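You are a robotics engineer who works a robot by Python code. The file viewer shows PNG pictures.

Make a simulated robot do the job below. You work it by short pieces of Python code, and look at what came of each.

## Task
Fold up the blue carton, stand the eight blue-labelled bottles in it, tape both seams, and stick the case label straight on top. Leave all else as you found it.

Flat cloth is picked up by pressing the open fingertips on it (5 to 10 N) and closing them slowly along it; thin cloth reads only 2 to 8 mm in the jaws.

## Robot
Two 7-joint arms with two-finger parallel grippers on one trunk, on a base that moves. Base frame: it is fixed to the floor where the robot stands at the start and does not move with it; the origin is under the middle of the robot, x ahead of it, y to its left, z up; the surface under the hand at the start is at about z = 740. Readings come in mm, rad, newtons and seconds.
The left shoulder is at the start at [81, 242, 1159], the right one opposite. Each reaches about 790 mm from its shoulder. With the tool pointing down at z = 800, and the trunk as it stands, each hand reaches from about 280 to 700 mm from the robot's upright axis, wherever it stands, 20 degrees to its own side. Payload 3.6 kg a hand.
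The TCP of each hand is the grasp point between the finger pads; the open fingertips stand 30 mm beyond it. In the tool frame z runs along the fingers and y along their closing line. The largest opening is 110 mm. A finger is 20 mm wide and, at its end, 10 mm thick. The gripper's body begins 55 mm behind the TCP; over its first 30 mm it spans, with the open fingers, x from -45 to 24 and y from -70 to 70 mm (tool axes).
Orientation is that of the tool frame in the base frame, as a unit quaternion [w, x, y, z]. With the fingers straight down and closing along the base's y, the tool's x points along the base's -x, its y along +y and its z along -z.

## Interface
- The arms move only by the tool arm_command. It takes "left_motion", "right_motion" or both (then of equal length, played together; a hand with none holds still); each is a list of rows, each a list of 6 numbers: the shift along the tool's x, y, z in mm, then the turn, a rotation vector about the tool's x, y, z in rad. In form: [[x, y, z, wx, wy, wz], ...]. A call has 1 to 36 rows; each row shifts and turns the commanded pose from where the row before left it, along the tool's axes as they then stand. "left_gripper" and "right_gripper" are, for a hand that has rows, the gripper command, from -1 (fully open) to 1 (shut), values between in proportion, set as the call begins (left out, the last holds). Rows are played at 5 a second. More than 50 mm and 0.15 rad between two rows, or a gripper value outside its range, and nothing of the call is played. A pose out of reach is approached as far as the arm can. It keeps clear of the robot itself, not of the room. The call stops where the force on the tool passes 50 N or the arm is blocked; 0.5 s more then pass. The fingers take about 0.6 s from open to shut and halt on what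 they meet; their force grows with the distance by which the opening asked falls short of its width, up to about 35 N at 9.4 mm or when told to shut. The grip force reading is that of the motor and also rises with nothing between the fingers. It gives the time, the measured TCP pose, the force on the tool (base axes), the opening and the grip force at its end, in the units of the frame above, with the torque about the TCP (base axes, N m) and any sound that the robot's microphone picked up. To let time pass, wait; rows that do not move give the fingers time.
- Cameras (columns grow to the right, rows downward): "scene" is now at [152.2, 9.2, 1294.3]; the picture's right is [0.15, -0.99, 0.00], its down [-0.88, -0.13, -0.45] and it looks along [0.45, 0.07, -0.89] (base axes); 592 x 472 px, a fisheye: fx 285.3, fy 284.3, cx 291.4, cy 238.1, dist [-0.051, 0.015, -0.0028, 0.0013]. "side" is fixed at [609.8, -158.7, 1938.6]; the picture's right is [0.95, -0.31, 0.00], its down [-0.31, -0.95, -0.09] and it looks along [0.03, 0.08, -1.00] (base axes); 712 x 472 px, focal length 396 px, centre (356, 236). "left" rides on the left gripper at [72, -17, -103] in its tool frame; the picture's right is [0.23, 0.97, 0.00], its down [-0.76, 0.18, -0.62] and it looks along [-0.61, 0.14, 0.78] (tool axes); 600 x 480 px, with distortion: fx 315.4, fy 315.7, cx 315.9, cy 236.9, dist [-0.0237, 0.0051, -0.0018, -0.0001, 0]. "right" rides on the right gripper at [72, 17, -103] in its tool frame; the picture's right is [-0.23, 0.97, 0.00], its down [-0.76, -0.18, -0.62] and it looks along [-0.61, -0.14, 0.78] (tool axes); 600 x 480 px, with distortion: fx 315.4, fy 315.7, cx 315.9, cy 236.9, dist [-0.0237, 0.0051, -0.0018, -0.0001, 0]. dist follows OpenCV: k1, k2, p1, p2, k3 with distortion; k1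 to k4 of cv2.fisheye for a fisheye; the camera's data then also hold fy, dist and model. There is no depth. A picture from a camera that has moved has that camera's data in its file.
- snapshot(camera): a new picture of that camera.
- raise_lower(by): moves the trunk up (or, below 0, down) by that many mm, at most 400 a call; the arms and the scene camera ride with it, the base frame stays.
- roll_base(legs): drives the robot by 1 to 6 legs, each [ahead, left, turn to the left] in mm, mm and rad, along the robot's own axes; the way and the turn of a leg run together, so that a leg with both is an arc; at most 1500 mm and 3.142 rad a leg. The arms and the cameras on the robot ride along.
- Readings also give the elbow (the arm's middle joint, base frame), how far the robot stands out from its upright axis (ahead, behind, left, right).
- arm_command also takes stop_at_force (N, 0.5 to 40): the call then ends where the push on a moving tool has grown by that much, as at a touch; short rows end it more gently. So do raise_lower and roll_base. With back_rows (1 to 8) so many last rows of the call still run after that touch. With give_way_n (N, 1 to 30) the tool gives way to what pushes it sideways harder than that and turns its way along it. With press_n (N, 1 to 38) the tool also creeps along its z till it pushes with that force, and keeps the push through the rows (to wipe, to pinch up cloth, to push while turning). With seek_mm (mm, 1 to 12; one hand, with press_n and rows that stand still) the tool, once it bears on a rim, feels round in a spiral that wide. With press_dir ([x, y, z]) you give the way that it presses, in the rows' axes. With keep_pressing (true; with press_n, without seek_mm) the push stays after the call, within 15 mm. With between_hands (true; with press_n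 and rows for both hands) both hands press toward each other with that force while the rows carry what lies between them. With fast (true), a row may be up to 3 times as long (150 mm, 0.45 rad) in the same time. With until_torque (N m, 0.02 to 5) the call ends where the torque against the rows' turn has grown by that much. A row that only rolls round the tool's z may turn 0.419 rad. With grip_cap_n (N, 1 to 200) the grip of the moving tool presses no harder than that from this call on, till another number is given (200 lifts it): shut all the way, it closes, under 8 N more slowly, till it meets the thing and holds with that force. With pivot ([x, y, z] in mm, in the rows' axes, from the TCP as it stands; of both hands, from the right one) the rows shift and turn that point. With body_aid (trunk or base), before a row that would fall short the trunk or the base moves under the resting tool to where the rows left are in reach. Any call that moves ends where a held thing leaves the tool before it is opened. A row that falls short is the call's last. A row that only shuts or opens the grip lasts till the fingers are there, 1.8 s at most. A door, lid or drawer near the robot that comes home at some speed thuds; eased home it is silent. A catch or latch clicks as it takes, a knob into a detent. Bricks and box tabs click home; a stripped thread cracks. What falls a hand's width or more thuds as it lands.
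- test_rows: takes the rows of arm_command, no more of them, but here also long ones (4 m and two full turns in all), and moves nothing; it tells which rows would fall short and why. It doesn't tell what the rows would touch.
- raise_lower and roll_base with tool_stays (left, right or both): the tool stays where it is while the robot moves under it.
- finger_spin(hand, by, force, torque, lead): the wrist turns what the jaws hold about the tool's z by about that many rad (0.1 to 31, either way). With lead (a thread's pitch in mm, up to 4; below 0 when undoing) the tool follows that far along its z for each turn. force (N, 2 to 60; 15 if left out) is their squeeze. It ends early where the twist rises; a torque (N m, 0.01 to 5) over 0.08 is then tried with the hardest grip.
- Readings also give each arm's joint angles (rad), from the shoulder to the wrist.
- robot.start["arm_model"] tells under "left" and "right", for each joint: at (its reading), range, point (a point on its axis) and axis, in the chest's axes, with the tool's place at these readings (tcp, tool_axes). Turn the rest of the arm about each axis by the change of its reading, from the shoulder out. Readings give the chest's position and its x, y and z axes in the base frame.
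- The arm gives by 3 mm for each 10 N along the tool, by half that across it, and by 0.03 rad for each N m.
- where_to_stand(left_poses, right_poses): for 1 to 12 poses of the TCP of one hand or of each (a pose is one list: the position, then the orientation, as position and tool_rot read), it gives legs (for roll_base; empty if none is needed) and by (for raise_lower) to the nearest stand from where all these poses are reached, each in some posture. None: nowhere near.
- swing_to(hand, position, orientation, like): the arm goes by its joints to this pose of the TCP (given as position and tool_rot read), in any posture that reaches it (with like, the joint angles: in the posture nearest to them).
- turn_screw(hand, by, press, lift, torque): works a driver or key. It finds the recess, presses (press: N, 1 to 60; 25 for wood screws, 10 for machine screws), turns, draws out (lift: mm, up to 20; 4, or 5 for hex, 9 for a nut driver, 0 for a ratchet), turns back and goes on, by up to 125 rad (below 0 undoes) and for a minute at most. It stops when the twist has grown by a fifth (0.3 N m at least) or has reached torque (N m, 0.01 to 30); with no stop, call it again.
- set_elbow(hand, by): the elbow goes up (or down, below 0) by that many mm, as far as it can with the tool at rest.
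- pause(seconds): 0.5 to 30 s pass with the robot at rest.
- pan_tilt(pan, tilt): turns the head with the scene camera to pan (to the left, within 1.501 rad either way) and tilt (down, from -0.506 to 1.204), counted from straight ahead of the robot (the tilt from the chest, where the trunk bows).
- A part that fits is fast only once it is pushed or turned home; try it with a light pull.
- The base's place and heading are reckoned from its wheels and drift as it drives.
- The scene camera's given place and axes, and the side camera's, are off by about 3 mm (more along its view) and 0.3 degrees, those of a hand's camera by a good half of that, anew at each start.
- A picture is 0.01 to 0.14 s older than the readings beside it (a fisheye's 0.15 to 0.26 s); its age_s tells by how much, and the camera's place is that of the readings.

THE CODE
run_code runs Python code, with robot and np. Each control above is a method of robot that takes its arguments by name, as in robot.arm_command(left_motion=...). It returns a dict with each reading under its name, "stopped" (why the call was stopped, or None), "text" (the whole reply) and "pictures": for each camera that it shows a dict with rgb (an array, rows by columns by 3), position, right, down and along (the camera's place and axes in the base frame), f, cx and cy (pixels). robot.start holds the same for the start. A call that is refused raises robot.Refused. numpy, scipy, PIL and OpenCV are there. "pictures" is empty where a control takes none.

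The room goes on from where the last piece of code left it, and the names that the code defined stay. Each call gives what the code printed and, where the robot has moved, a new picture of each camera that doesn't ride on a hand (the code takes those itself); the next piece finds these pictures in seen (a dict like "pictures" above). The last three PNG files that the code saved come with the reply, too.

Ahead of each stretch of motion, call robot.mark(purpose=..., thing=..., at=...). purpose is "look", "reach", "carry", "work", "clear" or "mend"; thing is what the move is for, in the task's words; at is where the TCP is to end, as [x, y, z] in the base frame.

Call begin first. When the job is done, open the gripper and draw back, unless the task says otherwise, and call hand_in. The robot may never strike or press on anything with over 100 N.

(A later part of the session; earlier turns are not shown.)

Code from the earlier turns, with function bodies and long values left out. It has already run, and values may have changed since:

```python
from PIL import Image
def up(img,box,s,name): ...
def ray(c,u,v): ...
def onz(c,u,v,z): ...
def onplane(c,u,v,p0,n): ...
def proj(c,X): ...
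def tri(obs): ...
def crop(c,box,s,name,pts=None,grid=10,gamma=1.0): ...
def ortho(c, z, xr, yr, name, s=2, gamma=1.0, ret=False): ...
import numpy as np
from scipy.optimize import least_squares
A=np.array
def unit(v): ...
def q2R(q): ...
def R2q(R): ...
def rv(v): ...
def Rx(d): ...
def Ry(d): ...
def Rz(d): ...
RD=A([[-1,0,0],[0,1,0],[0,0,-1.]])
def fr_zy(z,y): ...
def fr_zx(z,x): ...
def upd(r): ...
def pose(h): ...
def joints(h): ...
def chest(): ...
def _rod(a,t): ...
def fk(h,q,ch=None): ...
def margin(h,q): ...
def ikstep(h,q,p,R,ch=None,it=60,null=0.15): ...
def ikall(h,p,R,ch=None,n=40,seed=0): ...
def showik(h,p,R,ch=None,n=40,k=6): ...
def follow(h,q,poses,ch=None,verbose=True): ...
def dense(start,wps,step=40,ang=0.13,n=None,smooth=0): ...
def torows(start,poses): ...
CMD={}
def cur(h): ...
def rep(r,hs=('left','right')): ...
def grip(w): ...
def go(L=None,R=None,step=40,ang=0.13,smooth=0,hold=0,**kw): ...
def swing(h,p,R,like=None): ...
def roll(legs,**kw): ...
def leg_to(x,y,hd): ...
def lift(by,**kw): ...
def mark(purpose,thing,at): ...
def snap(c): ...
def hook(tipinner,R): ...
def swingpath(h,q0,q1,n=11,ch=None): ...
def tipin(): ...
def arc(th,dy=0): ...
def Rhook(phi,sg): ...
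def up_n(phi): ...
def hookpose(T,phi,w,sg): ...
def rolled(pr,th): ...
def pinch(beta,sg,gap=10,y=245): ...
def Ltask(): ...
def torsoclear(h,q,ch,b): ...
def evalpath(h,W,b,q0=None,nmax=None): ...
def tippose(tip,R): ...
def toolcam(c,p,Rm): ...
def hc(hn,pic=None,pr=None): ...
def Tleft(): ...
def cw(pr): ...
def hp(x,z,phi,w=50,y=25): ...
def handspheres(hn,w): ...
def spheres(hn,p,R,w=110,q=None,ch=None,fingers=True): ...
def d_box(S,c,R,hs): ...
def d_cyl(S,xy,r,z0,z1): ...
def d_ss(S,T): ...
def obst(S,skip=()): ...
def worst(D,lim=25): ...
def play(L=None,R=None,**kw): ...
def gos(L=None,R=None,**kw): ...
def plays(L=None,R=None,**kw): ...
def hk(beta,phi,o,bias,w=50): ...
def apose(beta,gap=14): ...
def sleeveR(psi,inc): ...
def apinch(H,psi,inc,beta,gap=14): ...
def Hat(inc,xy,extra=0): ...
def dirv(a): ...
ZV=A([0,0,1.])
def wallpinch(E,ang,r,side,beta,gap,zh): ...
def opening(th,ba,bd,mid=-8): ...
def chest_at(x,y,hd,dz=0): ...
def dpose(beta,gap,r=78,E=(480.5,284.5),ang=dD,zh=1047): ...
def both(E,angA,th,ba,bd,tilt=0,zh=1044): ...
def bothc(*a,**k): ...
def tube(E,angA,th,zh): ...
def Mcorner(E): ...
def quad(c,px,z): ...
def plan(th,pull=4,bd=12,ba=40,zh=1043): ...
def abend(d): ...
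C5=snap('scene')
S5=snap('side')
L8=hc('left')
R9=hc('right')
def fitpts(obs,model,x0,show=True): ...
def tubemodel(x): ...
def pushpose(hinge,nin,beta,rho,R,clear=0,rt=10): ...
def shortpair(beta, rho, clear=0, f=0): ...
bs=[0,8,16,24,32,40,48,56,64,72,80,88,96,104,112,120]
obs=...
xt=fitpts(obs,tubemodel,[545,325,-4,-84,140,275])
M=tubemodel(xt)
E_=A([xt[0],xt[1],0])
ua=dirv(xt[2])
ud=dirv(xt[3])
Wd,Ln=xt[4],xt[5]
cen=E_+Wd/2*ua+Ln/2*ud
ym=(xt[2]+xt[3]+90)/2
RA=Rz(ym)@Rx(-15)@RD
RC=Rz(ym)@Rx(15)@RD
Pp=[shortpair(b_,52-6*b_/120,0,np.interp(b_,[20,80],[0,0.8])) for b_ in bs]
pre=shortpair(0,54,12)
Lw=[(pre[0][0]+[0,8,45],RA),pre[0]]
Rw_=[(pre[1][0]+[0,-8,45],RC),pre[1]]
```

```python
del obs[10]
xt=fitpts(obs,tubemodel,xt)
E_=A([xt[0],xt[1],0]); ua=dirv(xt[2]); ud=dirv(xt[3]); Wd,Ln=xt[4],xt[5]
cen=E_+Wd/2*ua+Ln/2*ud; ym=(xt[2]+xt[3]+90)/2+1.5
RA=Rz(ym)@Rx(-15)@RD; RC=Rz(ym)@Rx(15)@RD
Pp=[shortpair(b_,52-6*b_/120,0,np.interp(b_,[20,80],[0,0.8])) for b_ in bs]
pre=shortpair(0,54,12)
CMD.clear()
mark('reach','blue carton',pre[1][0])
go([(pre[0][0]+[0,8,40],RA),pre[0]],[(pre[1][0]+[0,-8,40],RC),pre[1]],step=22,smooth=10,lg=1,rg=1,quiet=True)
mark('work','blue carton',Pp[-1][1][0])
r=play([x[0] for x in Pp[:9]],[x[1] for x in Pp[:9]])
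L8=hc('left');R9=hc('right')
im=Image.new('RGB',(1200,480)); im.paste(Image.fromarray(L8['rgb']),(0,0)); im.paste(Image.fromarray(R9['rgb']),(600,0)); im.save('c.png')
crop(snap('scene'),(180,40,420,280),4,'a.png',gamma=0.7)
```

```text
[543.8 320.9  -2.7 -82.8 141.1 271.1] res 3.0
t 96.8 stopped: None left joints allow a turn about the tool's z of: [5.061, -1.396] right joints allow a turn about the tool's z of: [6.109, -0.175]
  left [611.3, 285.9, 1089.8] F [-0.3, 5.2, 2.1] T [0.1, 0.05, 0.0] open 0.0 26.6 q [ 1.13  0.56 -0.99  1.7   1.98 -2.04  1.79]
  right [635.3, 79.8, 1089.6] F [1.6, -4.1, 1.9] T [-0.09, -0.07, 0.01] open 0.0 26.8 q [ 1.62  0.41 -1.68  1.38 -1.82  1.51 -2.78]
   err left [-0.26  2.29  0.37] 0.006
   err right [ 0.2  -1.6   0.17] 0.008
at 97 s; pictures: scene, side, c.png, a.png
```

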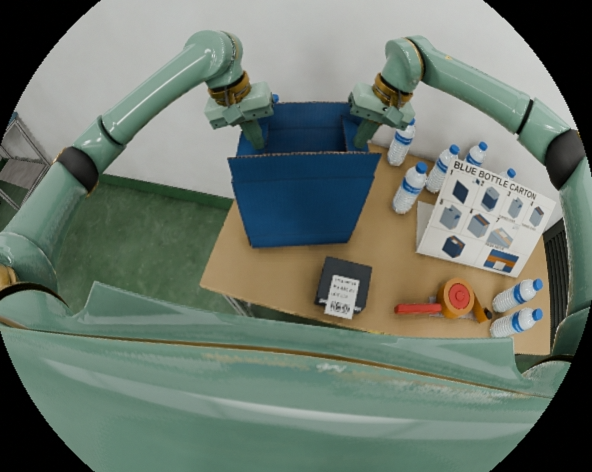

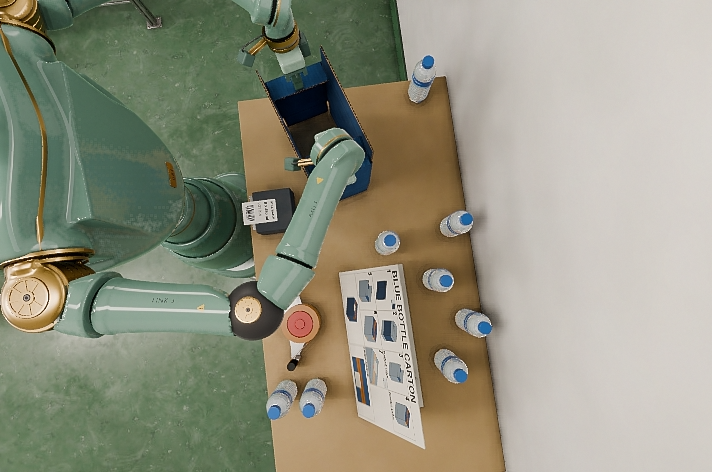

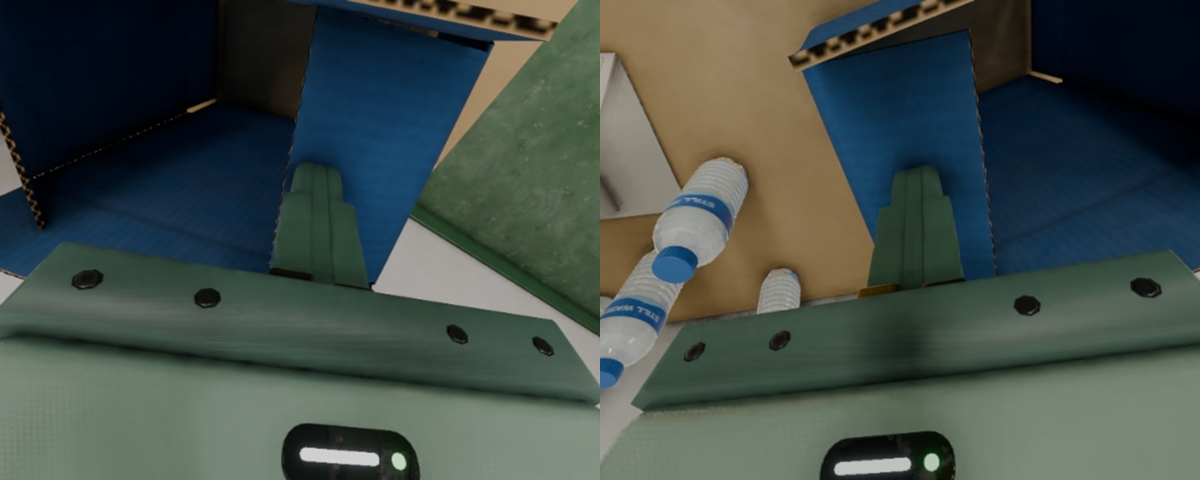

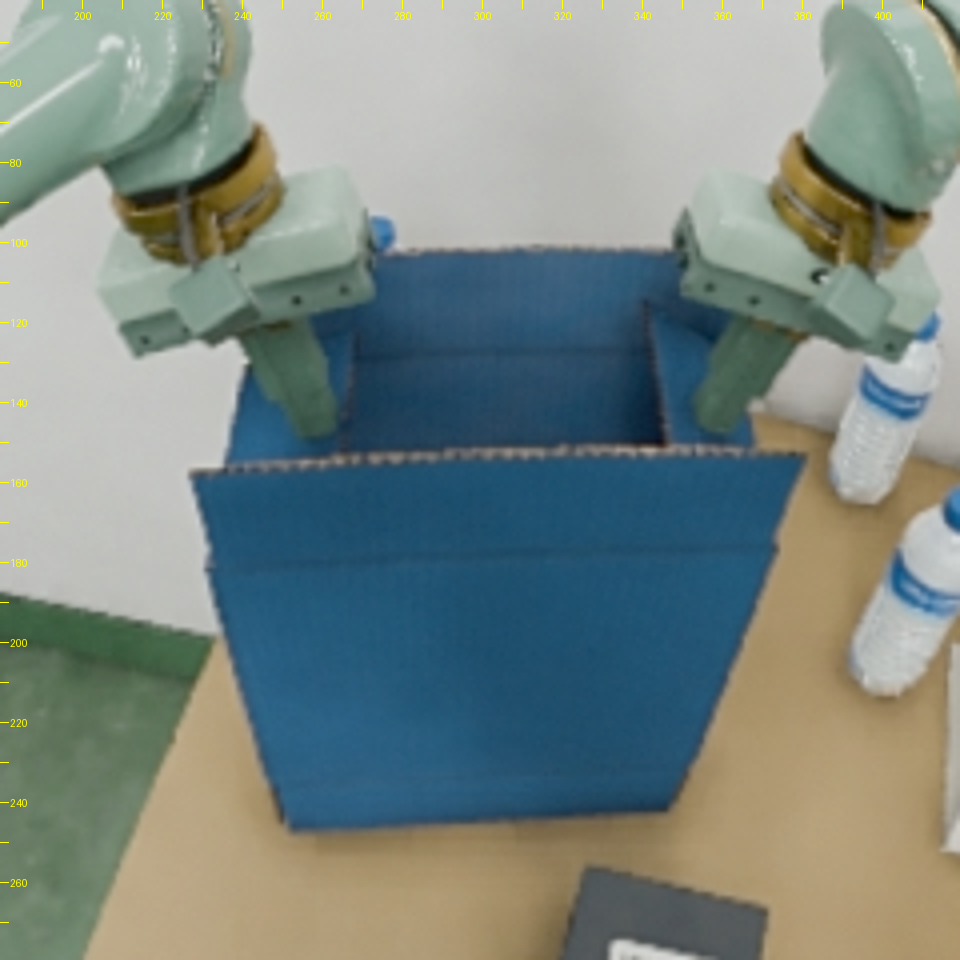

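```python
r=plays([x[0] for x in Pp[9:]]+[Pp[-1][0]]*2,[x[1] for x in Pp[9:]]+[Pp[-1][1]]*2)
L8=hc('left');R9=hc('right')
im=Image.new('RGB',(1200,480)); im.paste(Image.fromarray(L8['rgb']),(0,0)); im.paste(Image.fromarray(R9['rgb']),(600,0)); Image.fromarray((255*(A(im)/255.)**0.7).astype(np.uint8)).save('c.png')
crop(snap('scene'),(180,40,420,280),4,'a.png',gamma=0.7)
```

```text
test 9 rows: every row is in reach
t 98.7 stopped: None left_mean force: [-0.46, 1.53, 3.38] right_mean force: [0.68, -1.67, 5.31] left joints allow a turn about the tool's z of: [4.887, -1.396] right joints allow a turn about the tool's z of: [6.109, -0.175]
  left [614.5, 277.3, 1045.6] F [-0.3, 0.1, 2.7] T [0.08, 0.0, 0.02] open 0.0 27.2 q [ 1.04  0.52 -1.    1.64  1.84 -1.96  1.7 ]
  right [631.7, 87.2, 1047.0] F [0.7, -1.7, 6.1] T [-0.05, 0.0, -0.06] open 0.0 27.2 q [ 1.54  0.39 -1.7   1.36 -1.85  1.43 -2.75]
   err left [-0.03  0.74  0.96] 0.006
   err right [-0.43 -1.26  2.36] 0.007
at 99 s; pictures: scene, side, c.png, a.png
```

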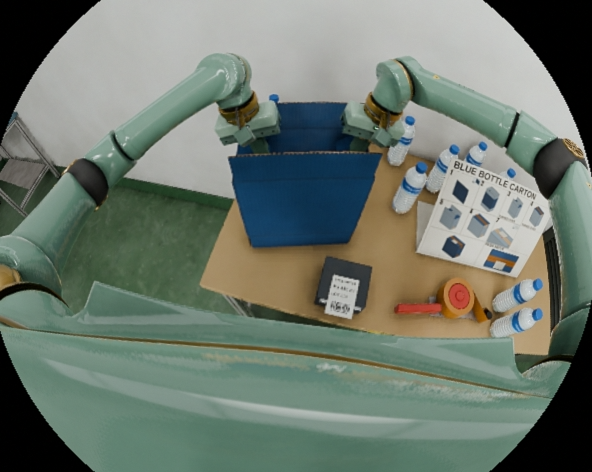

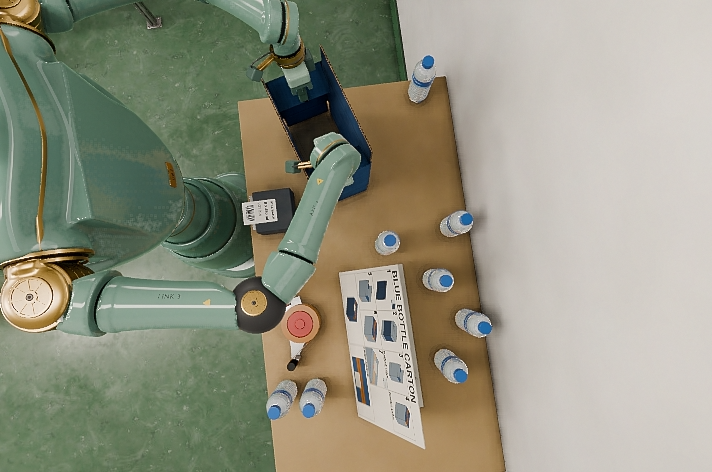

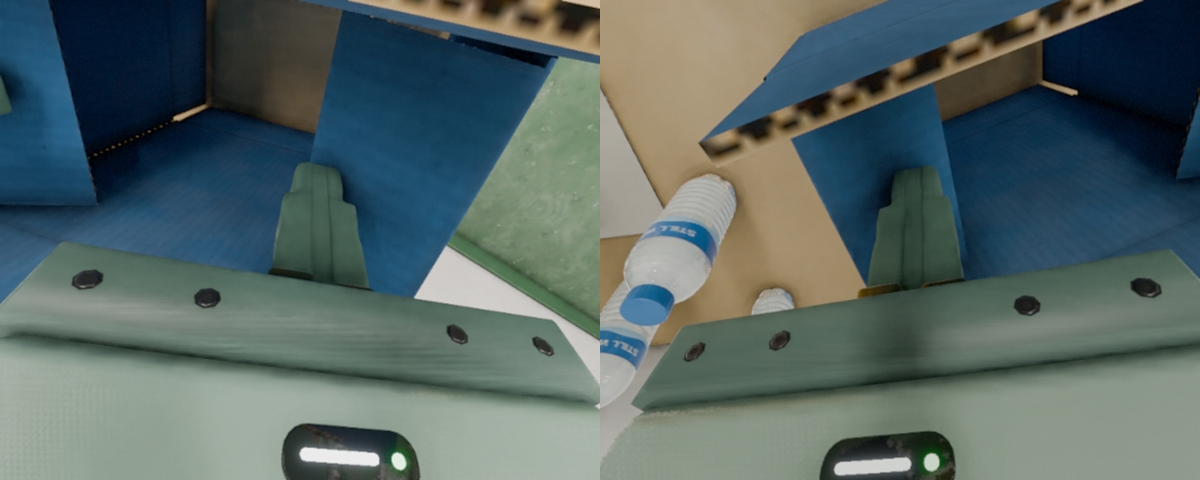

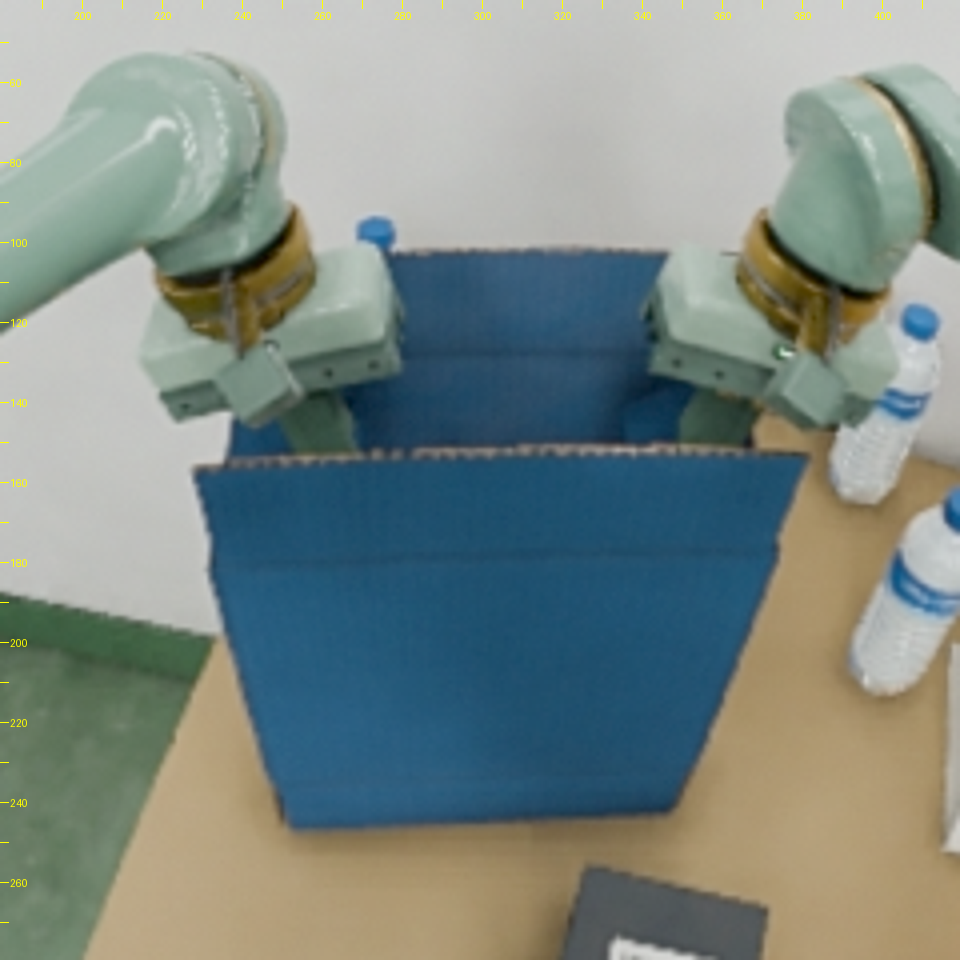

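```python
def flapangle(c,hinge_px,tip_px,zh=1037.5,Lf=72):
    Hs=[onz(c,u,v,zh) for u,v in hinge_px]; ax=unit(Hs[1]-Hs[0]); n=np.cross(ax,ZV)
    out=[]
    for u,v in tip_px:
        o,d=ray(c,u,v); ts=np.linspace(20,500,4800); X=o+ts[:,None]*d-Hs[0]
        a=np.abs(X@n); rr=np.hypot(a,X[:,2]); i=np.where(np.diff(np.sign(rr-Lf))!=0)[0]
        out.append([round(float(np.degrees(np.arctan2(a[j],X[j,2]))),1) for j in i])
    print('hinge',A(Hs).round(1).tolist(),'angles',out)
flapangle(L8,[(552,62),(420,295)],[(340,15),(311,160)])
flapangle(R9,[(193,142),(262,290)],[(335,88),(362,240)])
up=[shortpair(b_,46,0,0.8) for b_ in(110,100,90,80,72)]
mark('clear','blue carton',up[-1][1][0])
r=play([x[0] for x in up]+[up[-1][0]]*2,[x[1] for x in up]+[up[-1][1]]*2)
L8=hc('left');R9=hc('right')
im=Image.new('RGB',(1200,480)); im.paste(Image.fromarray(L8['rgb']),(0,0)); im.paste(Image.fromarray(R9['rgb']),(600,0)); Image.fromarray((255*(A(im)/255.)**0.7).astype(np.uint8)).save('c.png')
crop(snap('scene'),(180,40,420,280),4,'a.png',gamma=0.7)
```

```text
hinge [[540.5, 323.0, 1037.5], [637.1, 333.9, 1037.5]] angles [[46.3, 112.1], [46.8, 111.2]]
hinge [[590.9, 51.4, 1037.5], [665.9, 54.6, 1037.5]] angles [[28.7, 121.1], [29.2, 119.5]]
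t 100.7 stopped: None left_mean force: [-0.21, 0.02, 0.64] right_mean force: [-0.18, 0.38, 0.54] left joints allow a turn about the tool's z of: [5.061, -1.396] right joints allow a turn about the tool's z of: [6.109, -0.175]
  left [614.0, 283.2, 1082.0] F [-0.9, -0.5, 0.3] T [-0.02, -0.01, -0.04] open 0.0 27.5 q [ 1.13  0.55 -1.01  1.68  1.96 -2.01  1.76]
  right [632.0, 82.1, 1082.3] F [-0.8, 0.3, 0.3] T [-0.01, 0.05, 0.01] open 0.0 27.3 q [ 1.61  0.41 -1.69  1.39 -1.82  1.49 -2.77]
   err left [-0.28  0.85 -0.88] 0.004
   err right [-0.38 -0.57 -0.58] 0.003
at 101 s; pictures: scene, side, c.png, a.png
```

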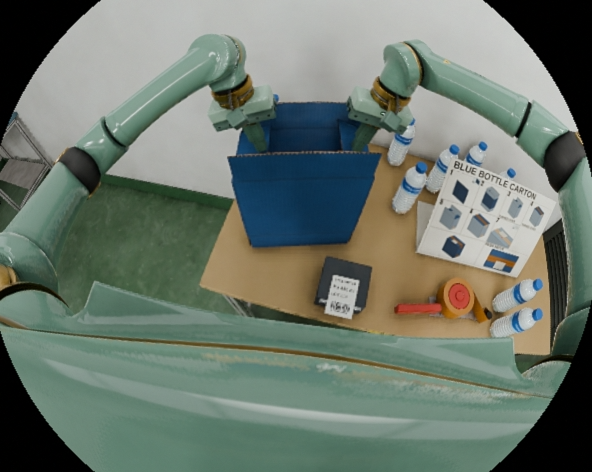

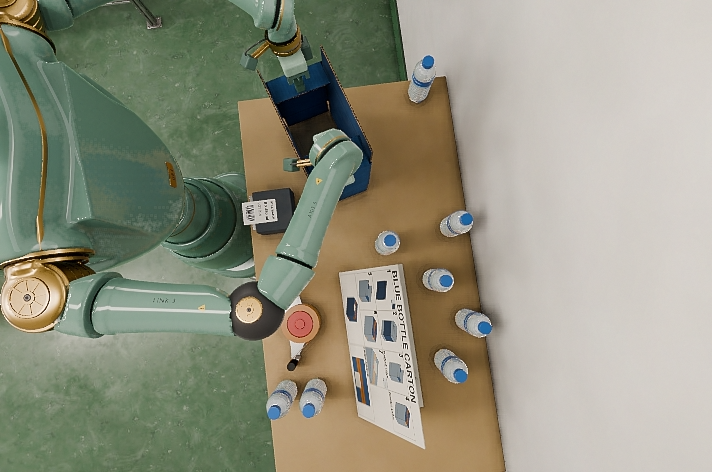

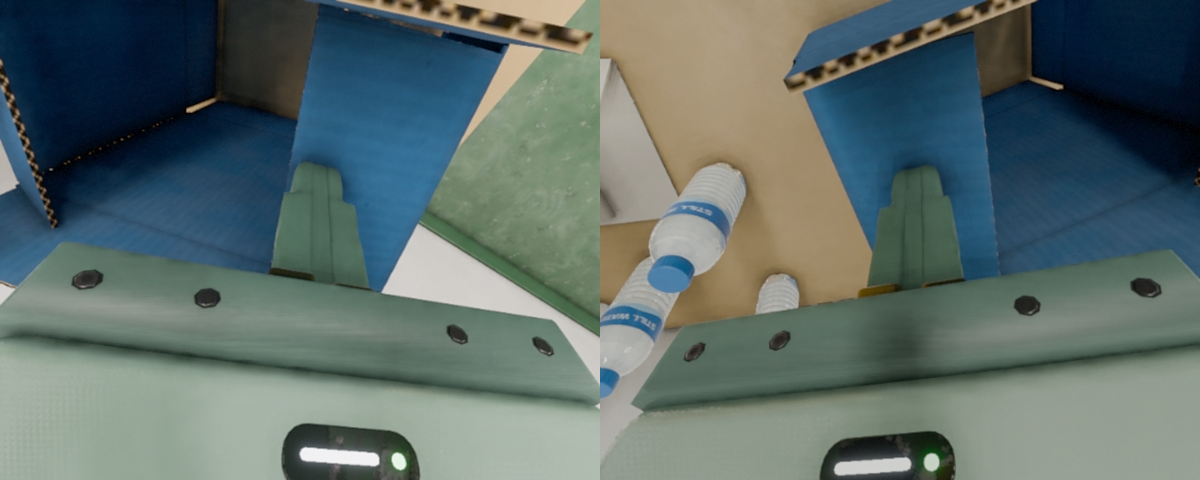

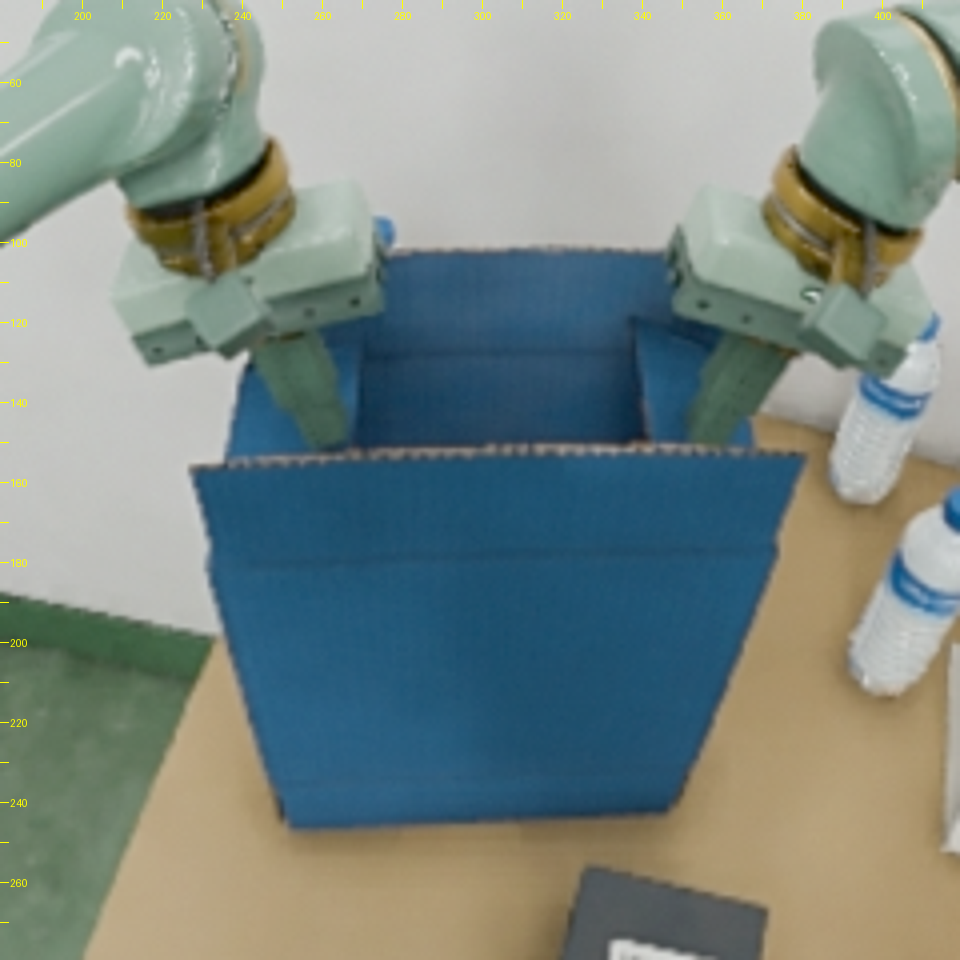

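```python
cen=A([631,192.5,0]); ym=4.5
def shortpair2(beta,rho,clear=0,zh=1036):
    u_=dirv(ym-90); s_=dirv(ym)
    hA=cen-u_*136+[0,0,zh]-8*s_; hC=cen+u_*136+[0,0,zh]-8*s_
    return pushpose(hA,u_,beta,rho,RA,clear),pushpose(hC,-u_,beta,rho,RC,clear)
Pp=[shortpair2(b_,r_) for b_,r_ in((82,48),(94,45),(106,43),(118,41),(128,39),(136,38),(143,37))]
mark('work','blue carton',Pp[-1][1][0])
r=plays([x[0] for x in Pp]+[Pp[-1][0]]*3,[x[1] for x in Pp]+[Pp[-1][1]]*3)
r=upd(robot.pause(seconds=3)); print(r['text'][:700])
L8=hc('left');R9=hc('right')
im=Image.new('RGB',(1200,480)); im.paste(Image.fromarray(L8['rgb']),(0,0)); im.paste(Image.fromarray(R9['rgb']),(600,0)); Image.fromarray((255*(A(im)/255.)**0.7).astype(np.uint8)).save('c.png')
```

```text
test 10 rows: every row is in reach
t 102.8 stopped: None left_mean force: [0.81, -4.17, 0.57] right_mean force: [0.45, 1.6, 5.42] left joints allow a turn about the tool's z of: [4.887, -1.396] right joints allow a turn about the tool's z of: [6.109, -0.175]
  left [614.7, 299.7, 1033.7] F [0.7, -4.2, 1.1] T [-0.16, -0.03, 0.0] open 0.0 27.3 q [ 1.    0.58 -0.96  1.66  1.83 -1.94  1.64]
  right [631.9, 82.2, 1034.7] F [0.4, 1.4, 5.2] T [0.07, 0.0, 0.01] open 0.0 27.1 q [ 1.52  0.4  -1.71  1.36 -1.84  1.4  -2.76]
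   err left [ 0.22 -1.68 -1.22] 0.005
   err right [ 0.33 -0.16 -0.22] 0.003
clock: 105.8
left_position: [614.7, 299.8, 1033.7]
left_tool_rot: [0.003, -0.031, 0.991, -0.132]
left_force: [0.9, -4.0, 1.0]
left_mean force: [0.69, -4.04, 0.34]
left_torque: [-0.13, -0.01, 0.04]
left_opening: 0.0
left_finger_force: 27.5
left_joint angles: [0.998, 0.576, -0.965, 1.658, 1.834, -1.939, 1.637]
left_elbow: [416.8, 560.4, 1163.5]
right_position: [631.9, 82.0, 1034.5]
right_tool_rot: [-0.003, -0.032, 0.991, 0.131]
right_force: [-0.1, 0.9, 4.9]
right_mean force: [0.41, 1.66, 5.28]
right_torque: [0.05, -0.02, 0.02]
right_opening: 0.0
right_finger_force: 27.4
right_joint angles: [1.524, 0.398, -1.705, 1.356, -1.845, 1.403, -2.756]
right_elbow: [436.5, -169.8, 1274.4]
trunk travel le
at 106 s; pictures: scene, side, c.png
```

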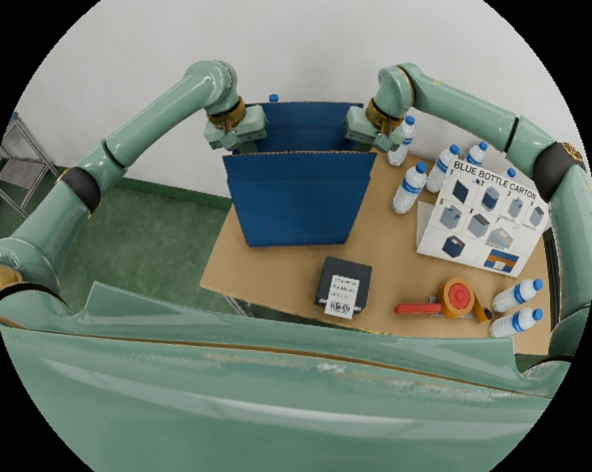

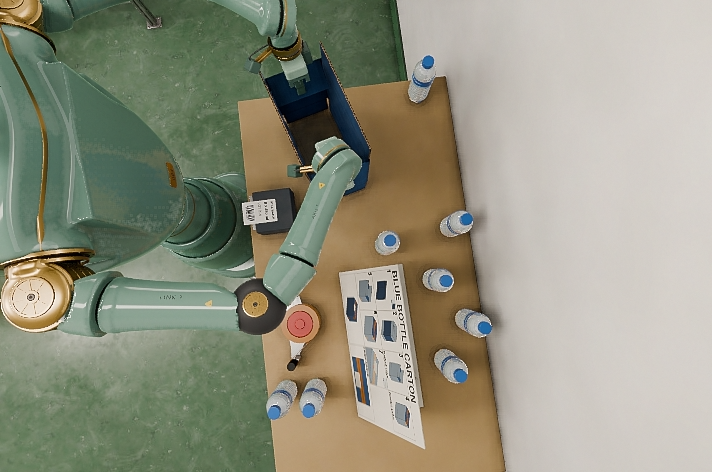

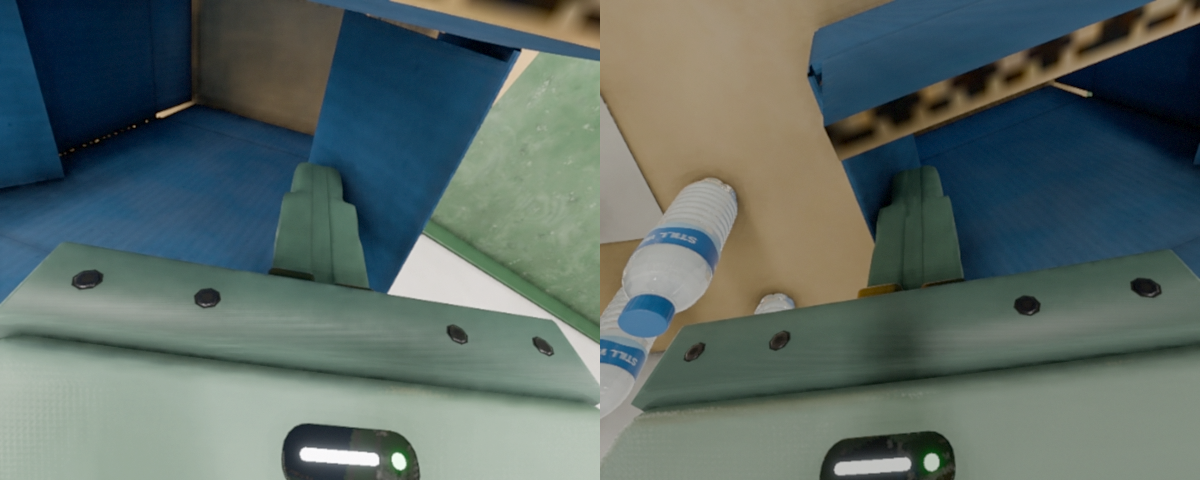

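```python
flapangle(L8,[(518,52),(392,290)],[(343,14),(311,160)])
flapangle(R9,[(227,128),(274,255)],[(313,140),(319,163)])
C5=snap('scene'); crop(C5,(200,90,400,260),5,'a.png',gamma=0.7)
S5=snap('side'); crop(S5,(240,20,400,220),5,'b.png',gamma=0.7)
```

```text
hinge [[541.3, 333.2, 1037.5], [629.9, 340.4, 1037.5]] angles [[27.9, 131.0], [27.8, 131.1]]
hinge [[586.1, 59.2, 1037.5], [637.8, 60.6, 1037.5]] angles [[9.8, 150.0], [9.9, 149.4]]
at 106 s; pictures: a.png, b.png
```

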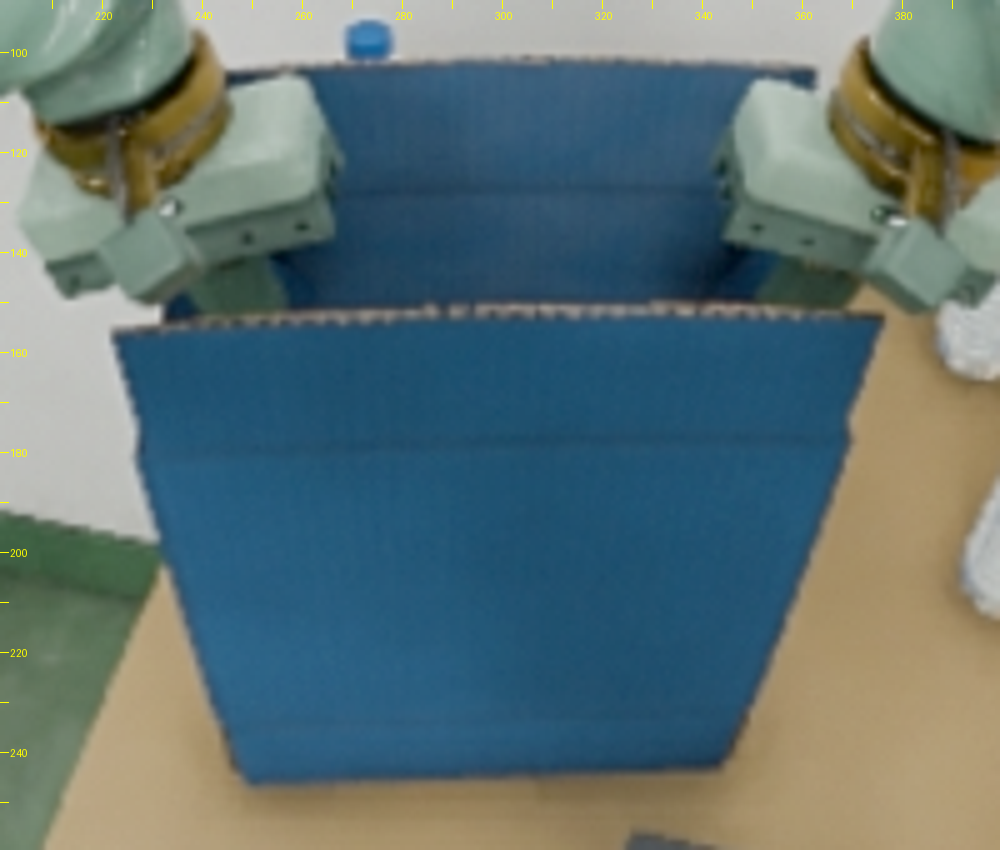

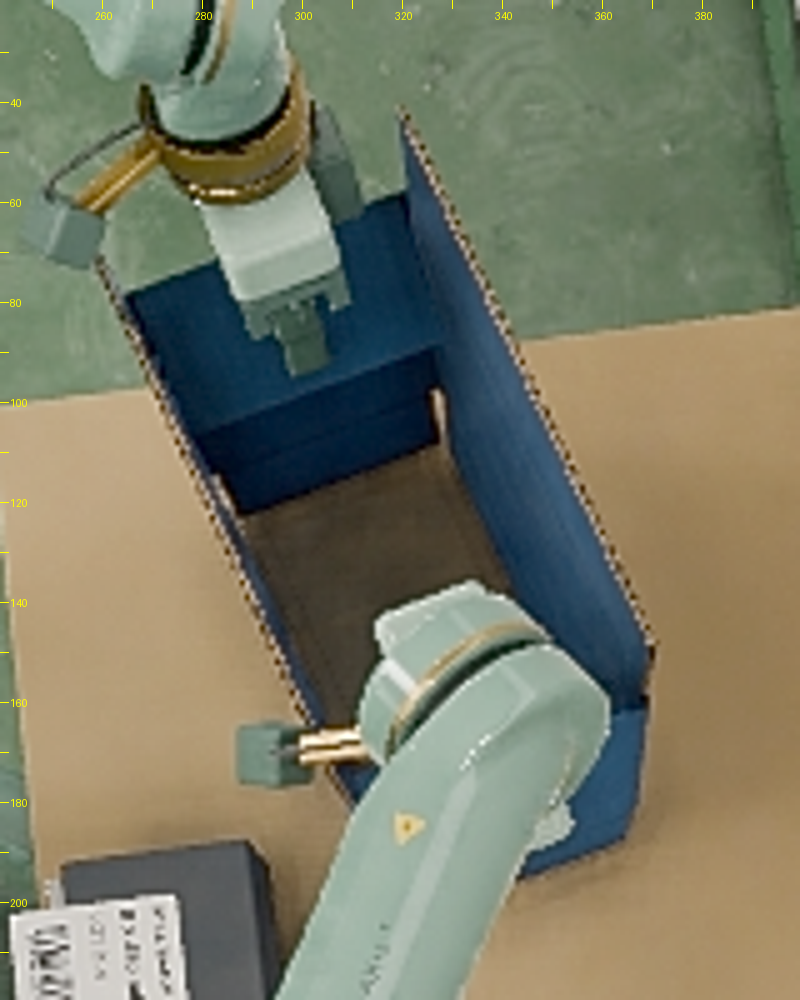

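```python
pl,pr=cur('left'),cur('right')
mark('work','blue carton',pl[0]+[0,4,-7])
r=play([(pl[0]+A([0,4,-7.5])*f,pl[1]) for f in(0.35,0.7,1,1)],[pr])
L8=hc('left')
Image.fromarray((255*(L8['rgb']/255.)**0.7).astype(np.uint8)).save('a.png')
pl=cur('left')
mark('clear','blue carton',pr[0]+[0,0,120])
r=go([(pl[0]+[0,-10,12],pl[1]),(pl[0]+[0,-10,50],pl[1]),(pl[0]+[0,10,130],pl[1])],[(pr[0]+[0,14,12],pr[1]),(pr[0]+[0,16,50],pr[1]),(pr[0]+[0,0,125],pr[1])],step=22,smooth=10)
L9=hc('left');R9=hc('right')
im=Image.new('RGB',(1200,480)); im.paste(Image.fromarray(L9['rgb']),(0,0)); im.paste(Image.fromarray(R9['rgb']),(600,0)); Image.fromarray((255*(A(im)/255.)**0.7).astype(np.uint8)).save('c.png')
C5=snap('scene'); crop(C5,(200,90,400,260),5,'b.png',gamma=0.7)
```

```text
t 106.7 stopped: None left joints allow a turn about the tool's z of: [4.712, -1.396] right joints allow a turn about the tool's z of: [6.109, -0.175]
  left [614.4, 305.8, 1028.4] F [-2.2, -0.8, 3.8] T [-0.02, 0.0, 0.0] open 0.0 27.2 q [ 0.98  0.58 -0.96  1.66  1.82 -1.93  1.62]
  right [631.8, 82.3, 1034.2] F [1.3, 1.2, 3.5] T [0.03, -0.03, 0.02] open 0.0 26.9 q [ 1.52  0.4  -1.71  1.36 -1.84  1.4  -2.76]
   err left [-0.08  0.42  0.98] 0.005
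   err right [ 0.23 -0.06 -0.72] 0.005
t 108.7 stopped: None left joints allow a turn about the tool's z of: [5.236, -1.396] right joints allow a turn about the tool's z of: [6.283, -0.175]
  left [615.6, 315.4, 1156.2] F [0.3, -0.1, -0.7] T [-0.02, 0.01, 0.02] open 0.0 27.4 q [ 1.3   0.65 -1.02  1.71  2.2  -2.12  1.84]
  right [631.1, 81.7, 1160.0] F [0.4, 0.6, -0.7] T [0.01, 0.02, -0.01] open 0.0 27.3 q [ 1.76  0.42 -1.67  1.41 -1.76  1.62 -2.8 ]
   err left [ 1.12  0.02 -1.22] 0.003
   err right [-0.47 -0.66  0.08] 0.005
at 109 s; pictures: scene, side, a.png, c.png, b.png
```

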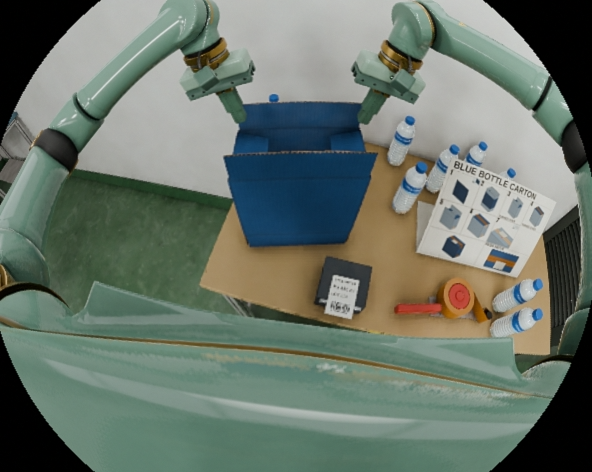

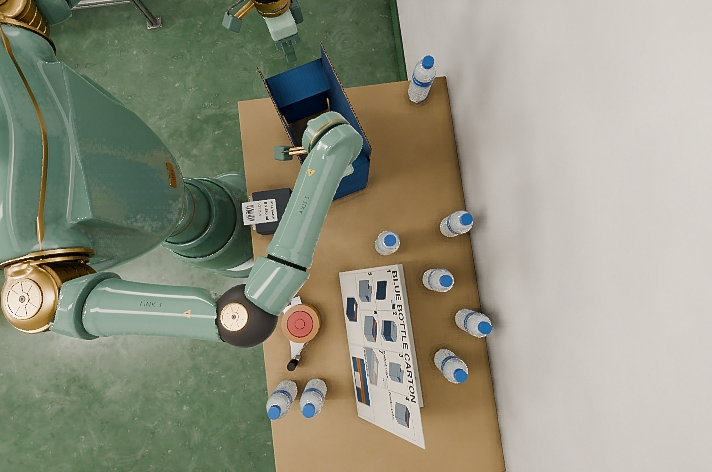

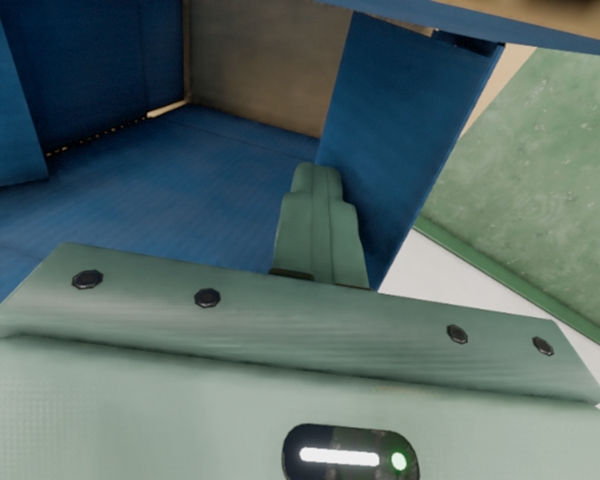

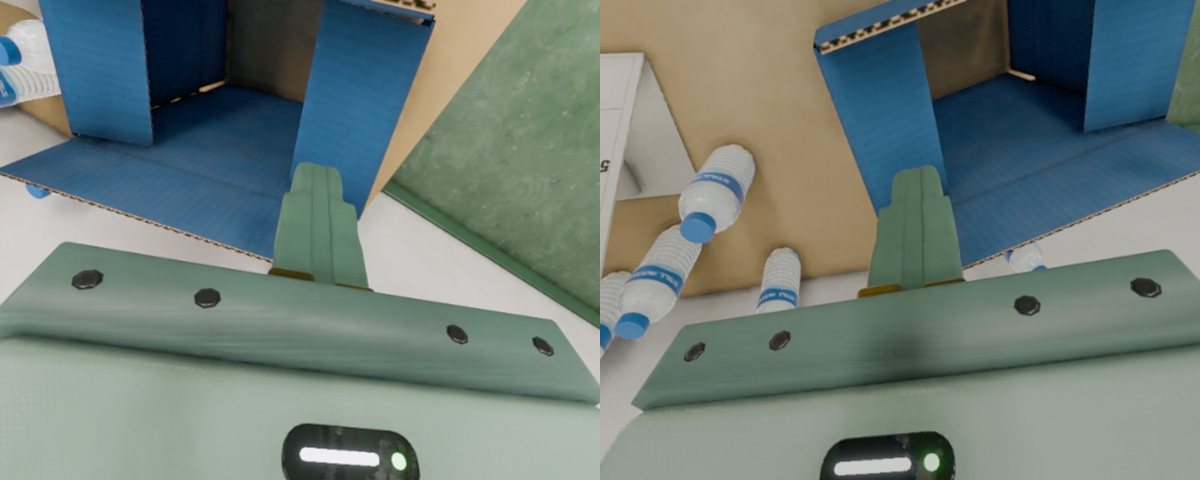

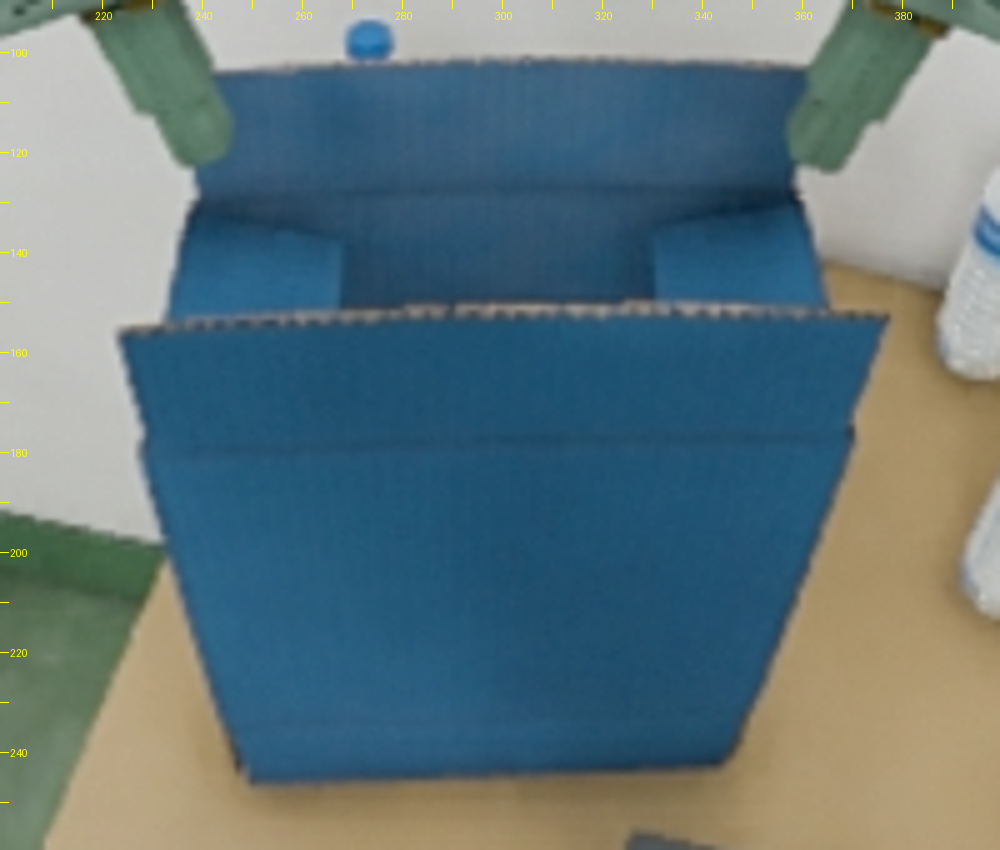

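```python
flapangle(L9,[(433,27),(361,215)],[(321,10),(291,170)])
flapangle(R9,[(216,58),(277,210)],[(319,30),(348,190)])
print('a tip far',tri([(R9,484,131),(C5,267.5,137.5)]),'c tip far',tri([(L9,154,145),(R9,350,198)]))
print('a root far',tri([(R9,567,116),(L9,359,220)]),'c root far',onz(L9,73,134,1037))
print('a root near',onz(L9,434,22,1037),'c root near',onz(R9,214,52,1037))
print('b top',onz(L9,5,172,1109),onz(L9,270,259,1109),onz(R9,368,269,1109),onz(R9,598,168,1109))
print('b crease',onz(L9,90,137,1039),onz(L9,280,197,1039),onz(R9,360,203,1039),onz(R9,560,124,1039))
print('d top',onz(L9,437,7,1109),onz(L9,400,-1,1109),onz(R9,221,48,1109),onz(R9,365,3,1109))
crop(L9,(0,0,480,280),2.5,'a.png',gamma=0.6);crop(R9,(180,0,600,290),2.8,'b.png',gamma=0.6)
```

```text
hinge [[544.9, 333.2, 1037.5], [676.7, 342.7, 1037.5]] angles [[48.6, 104.3], [47.3, 106.2]]
hinge [[578.1, 58.1, 1037.5], [691.8, 68.2, 1037.5]] angles [[48.4, 103.5], [43.4, 110.6]]
a tip far (array([ 688.13,  280.36, 1009.38]), [1.6, 1.6]) c tip far (array([ 710.84,  137.15, 1013.43]), [3.7, 3.7])
a root far (array([ 681.66,  343.04, 1036.06]), [0.9, 0.9]) c root far [ 713.64   72.7  1037.  ]
a root near [ 542.57  332.63 1037.  ] c root near [ 574.94   58.04 1037.  ]
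b top [ 716.09   84.26 1109.  ] [ 692.32  293.79 1109.  ] [ 715.75  117.26 1109.  ] [ 688.56  296.87 1109.  ]
b crease [ 707.85   93.03 1039.  ] [ 689.58  274.61 1039.  ] [ 706.86  138.85 1039.  ] [ 684.95  333.51 1039.  ]
d top [ 538.42  327.68 1109.  ] [ 540.25  313.67 1109.  ] [ 568.89   63.76 1109.  ] [ 564.38  126.91 1109.  ]
at 109 s; pictures: a.png, b.png
```

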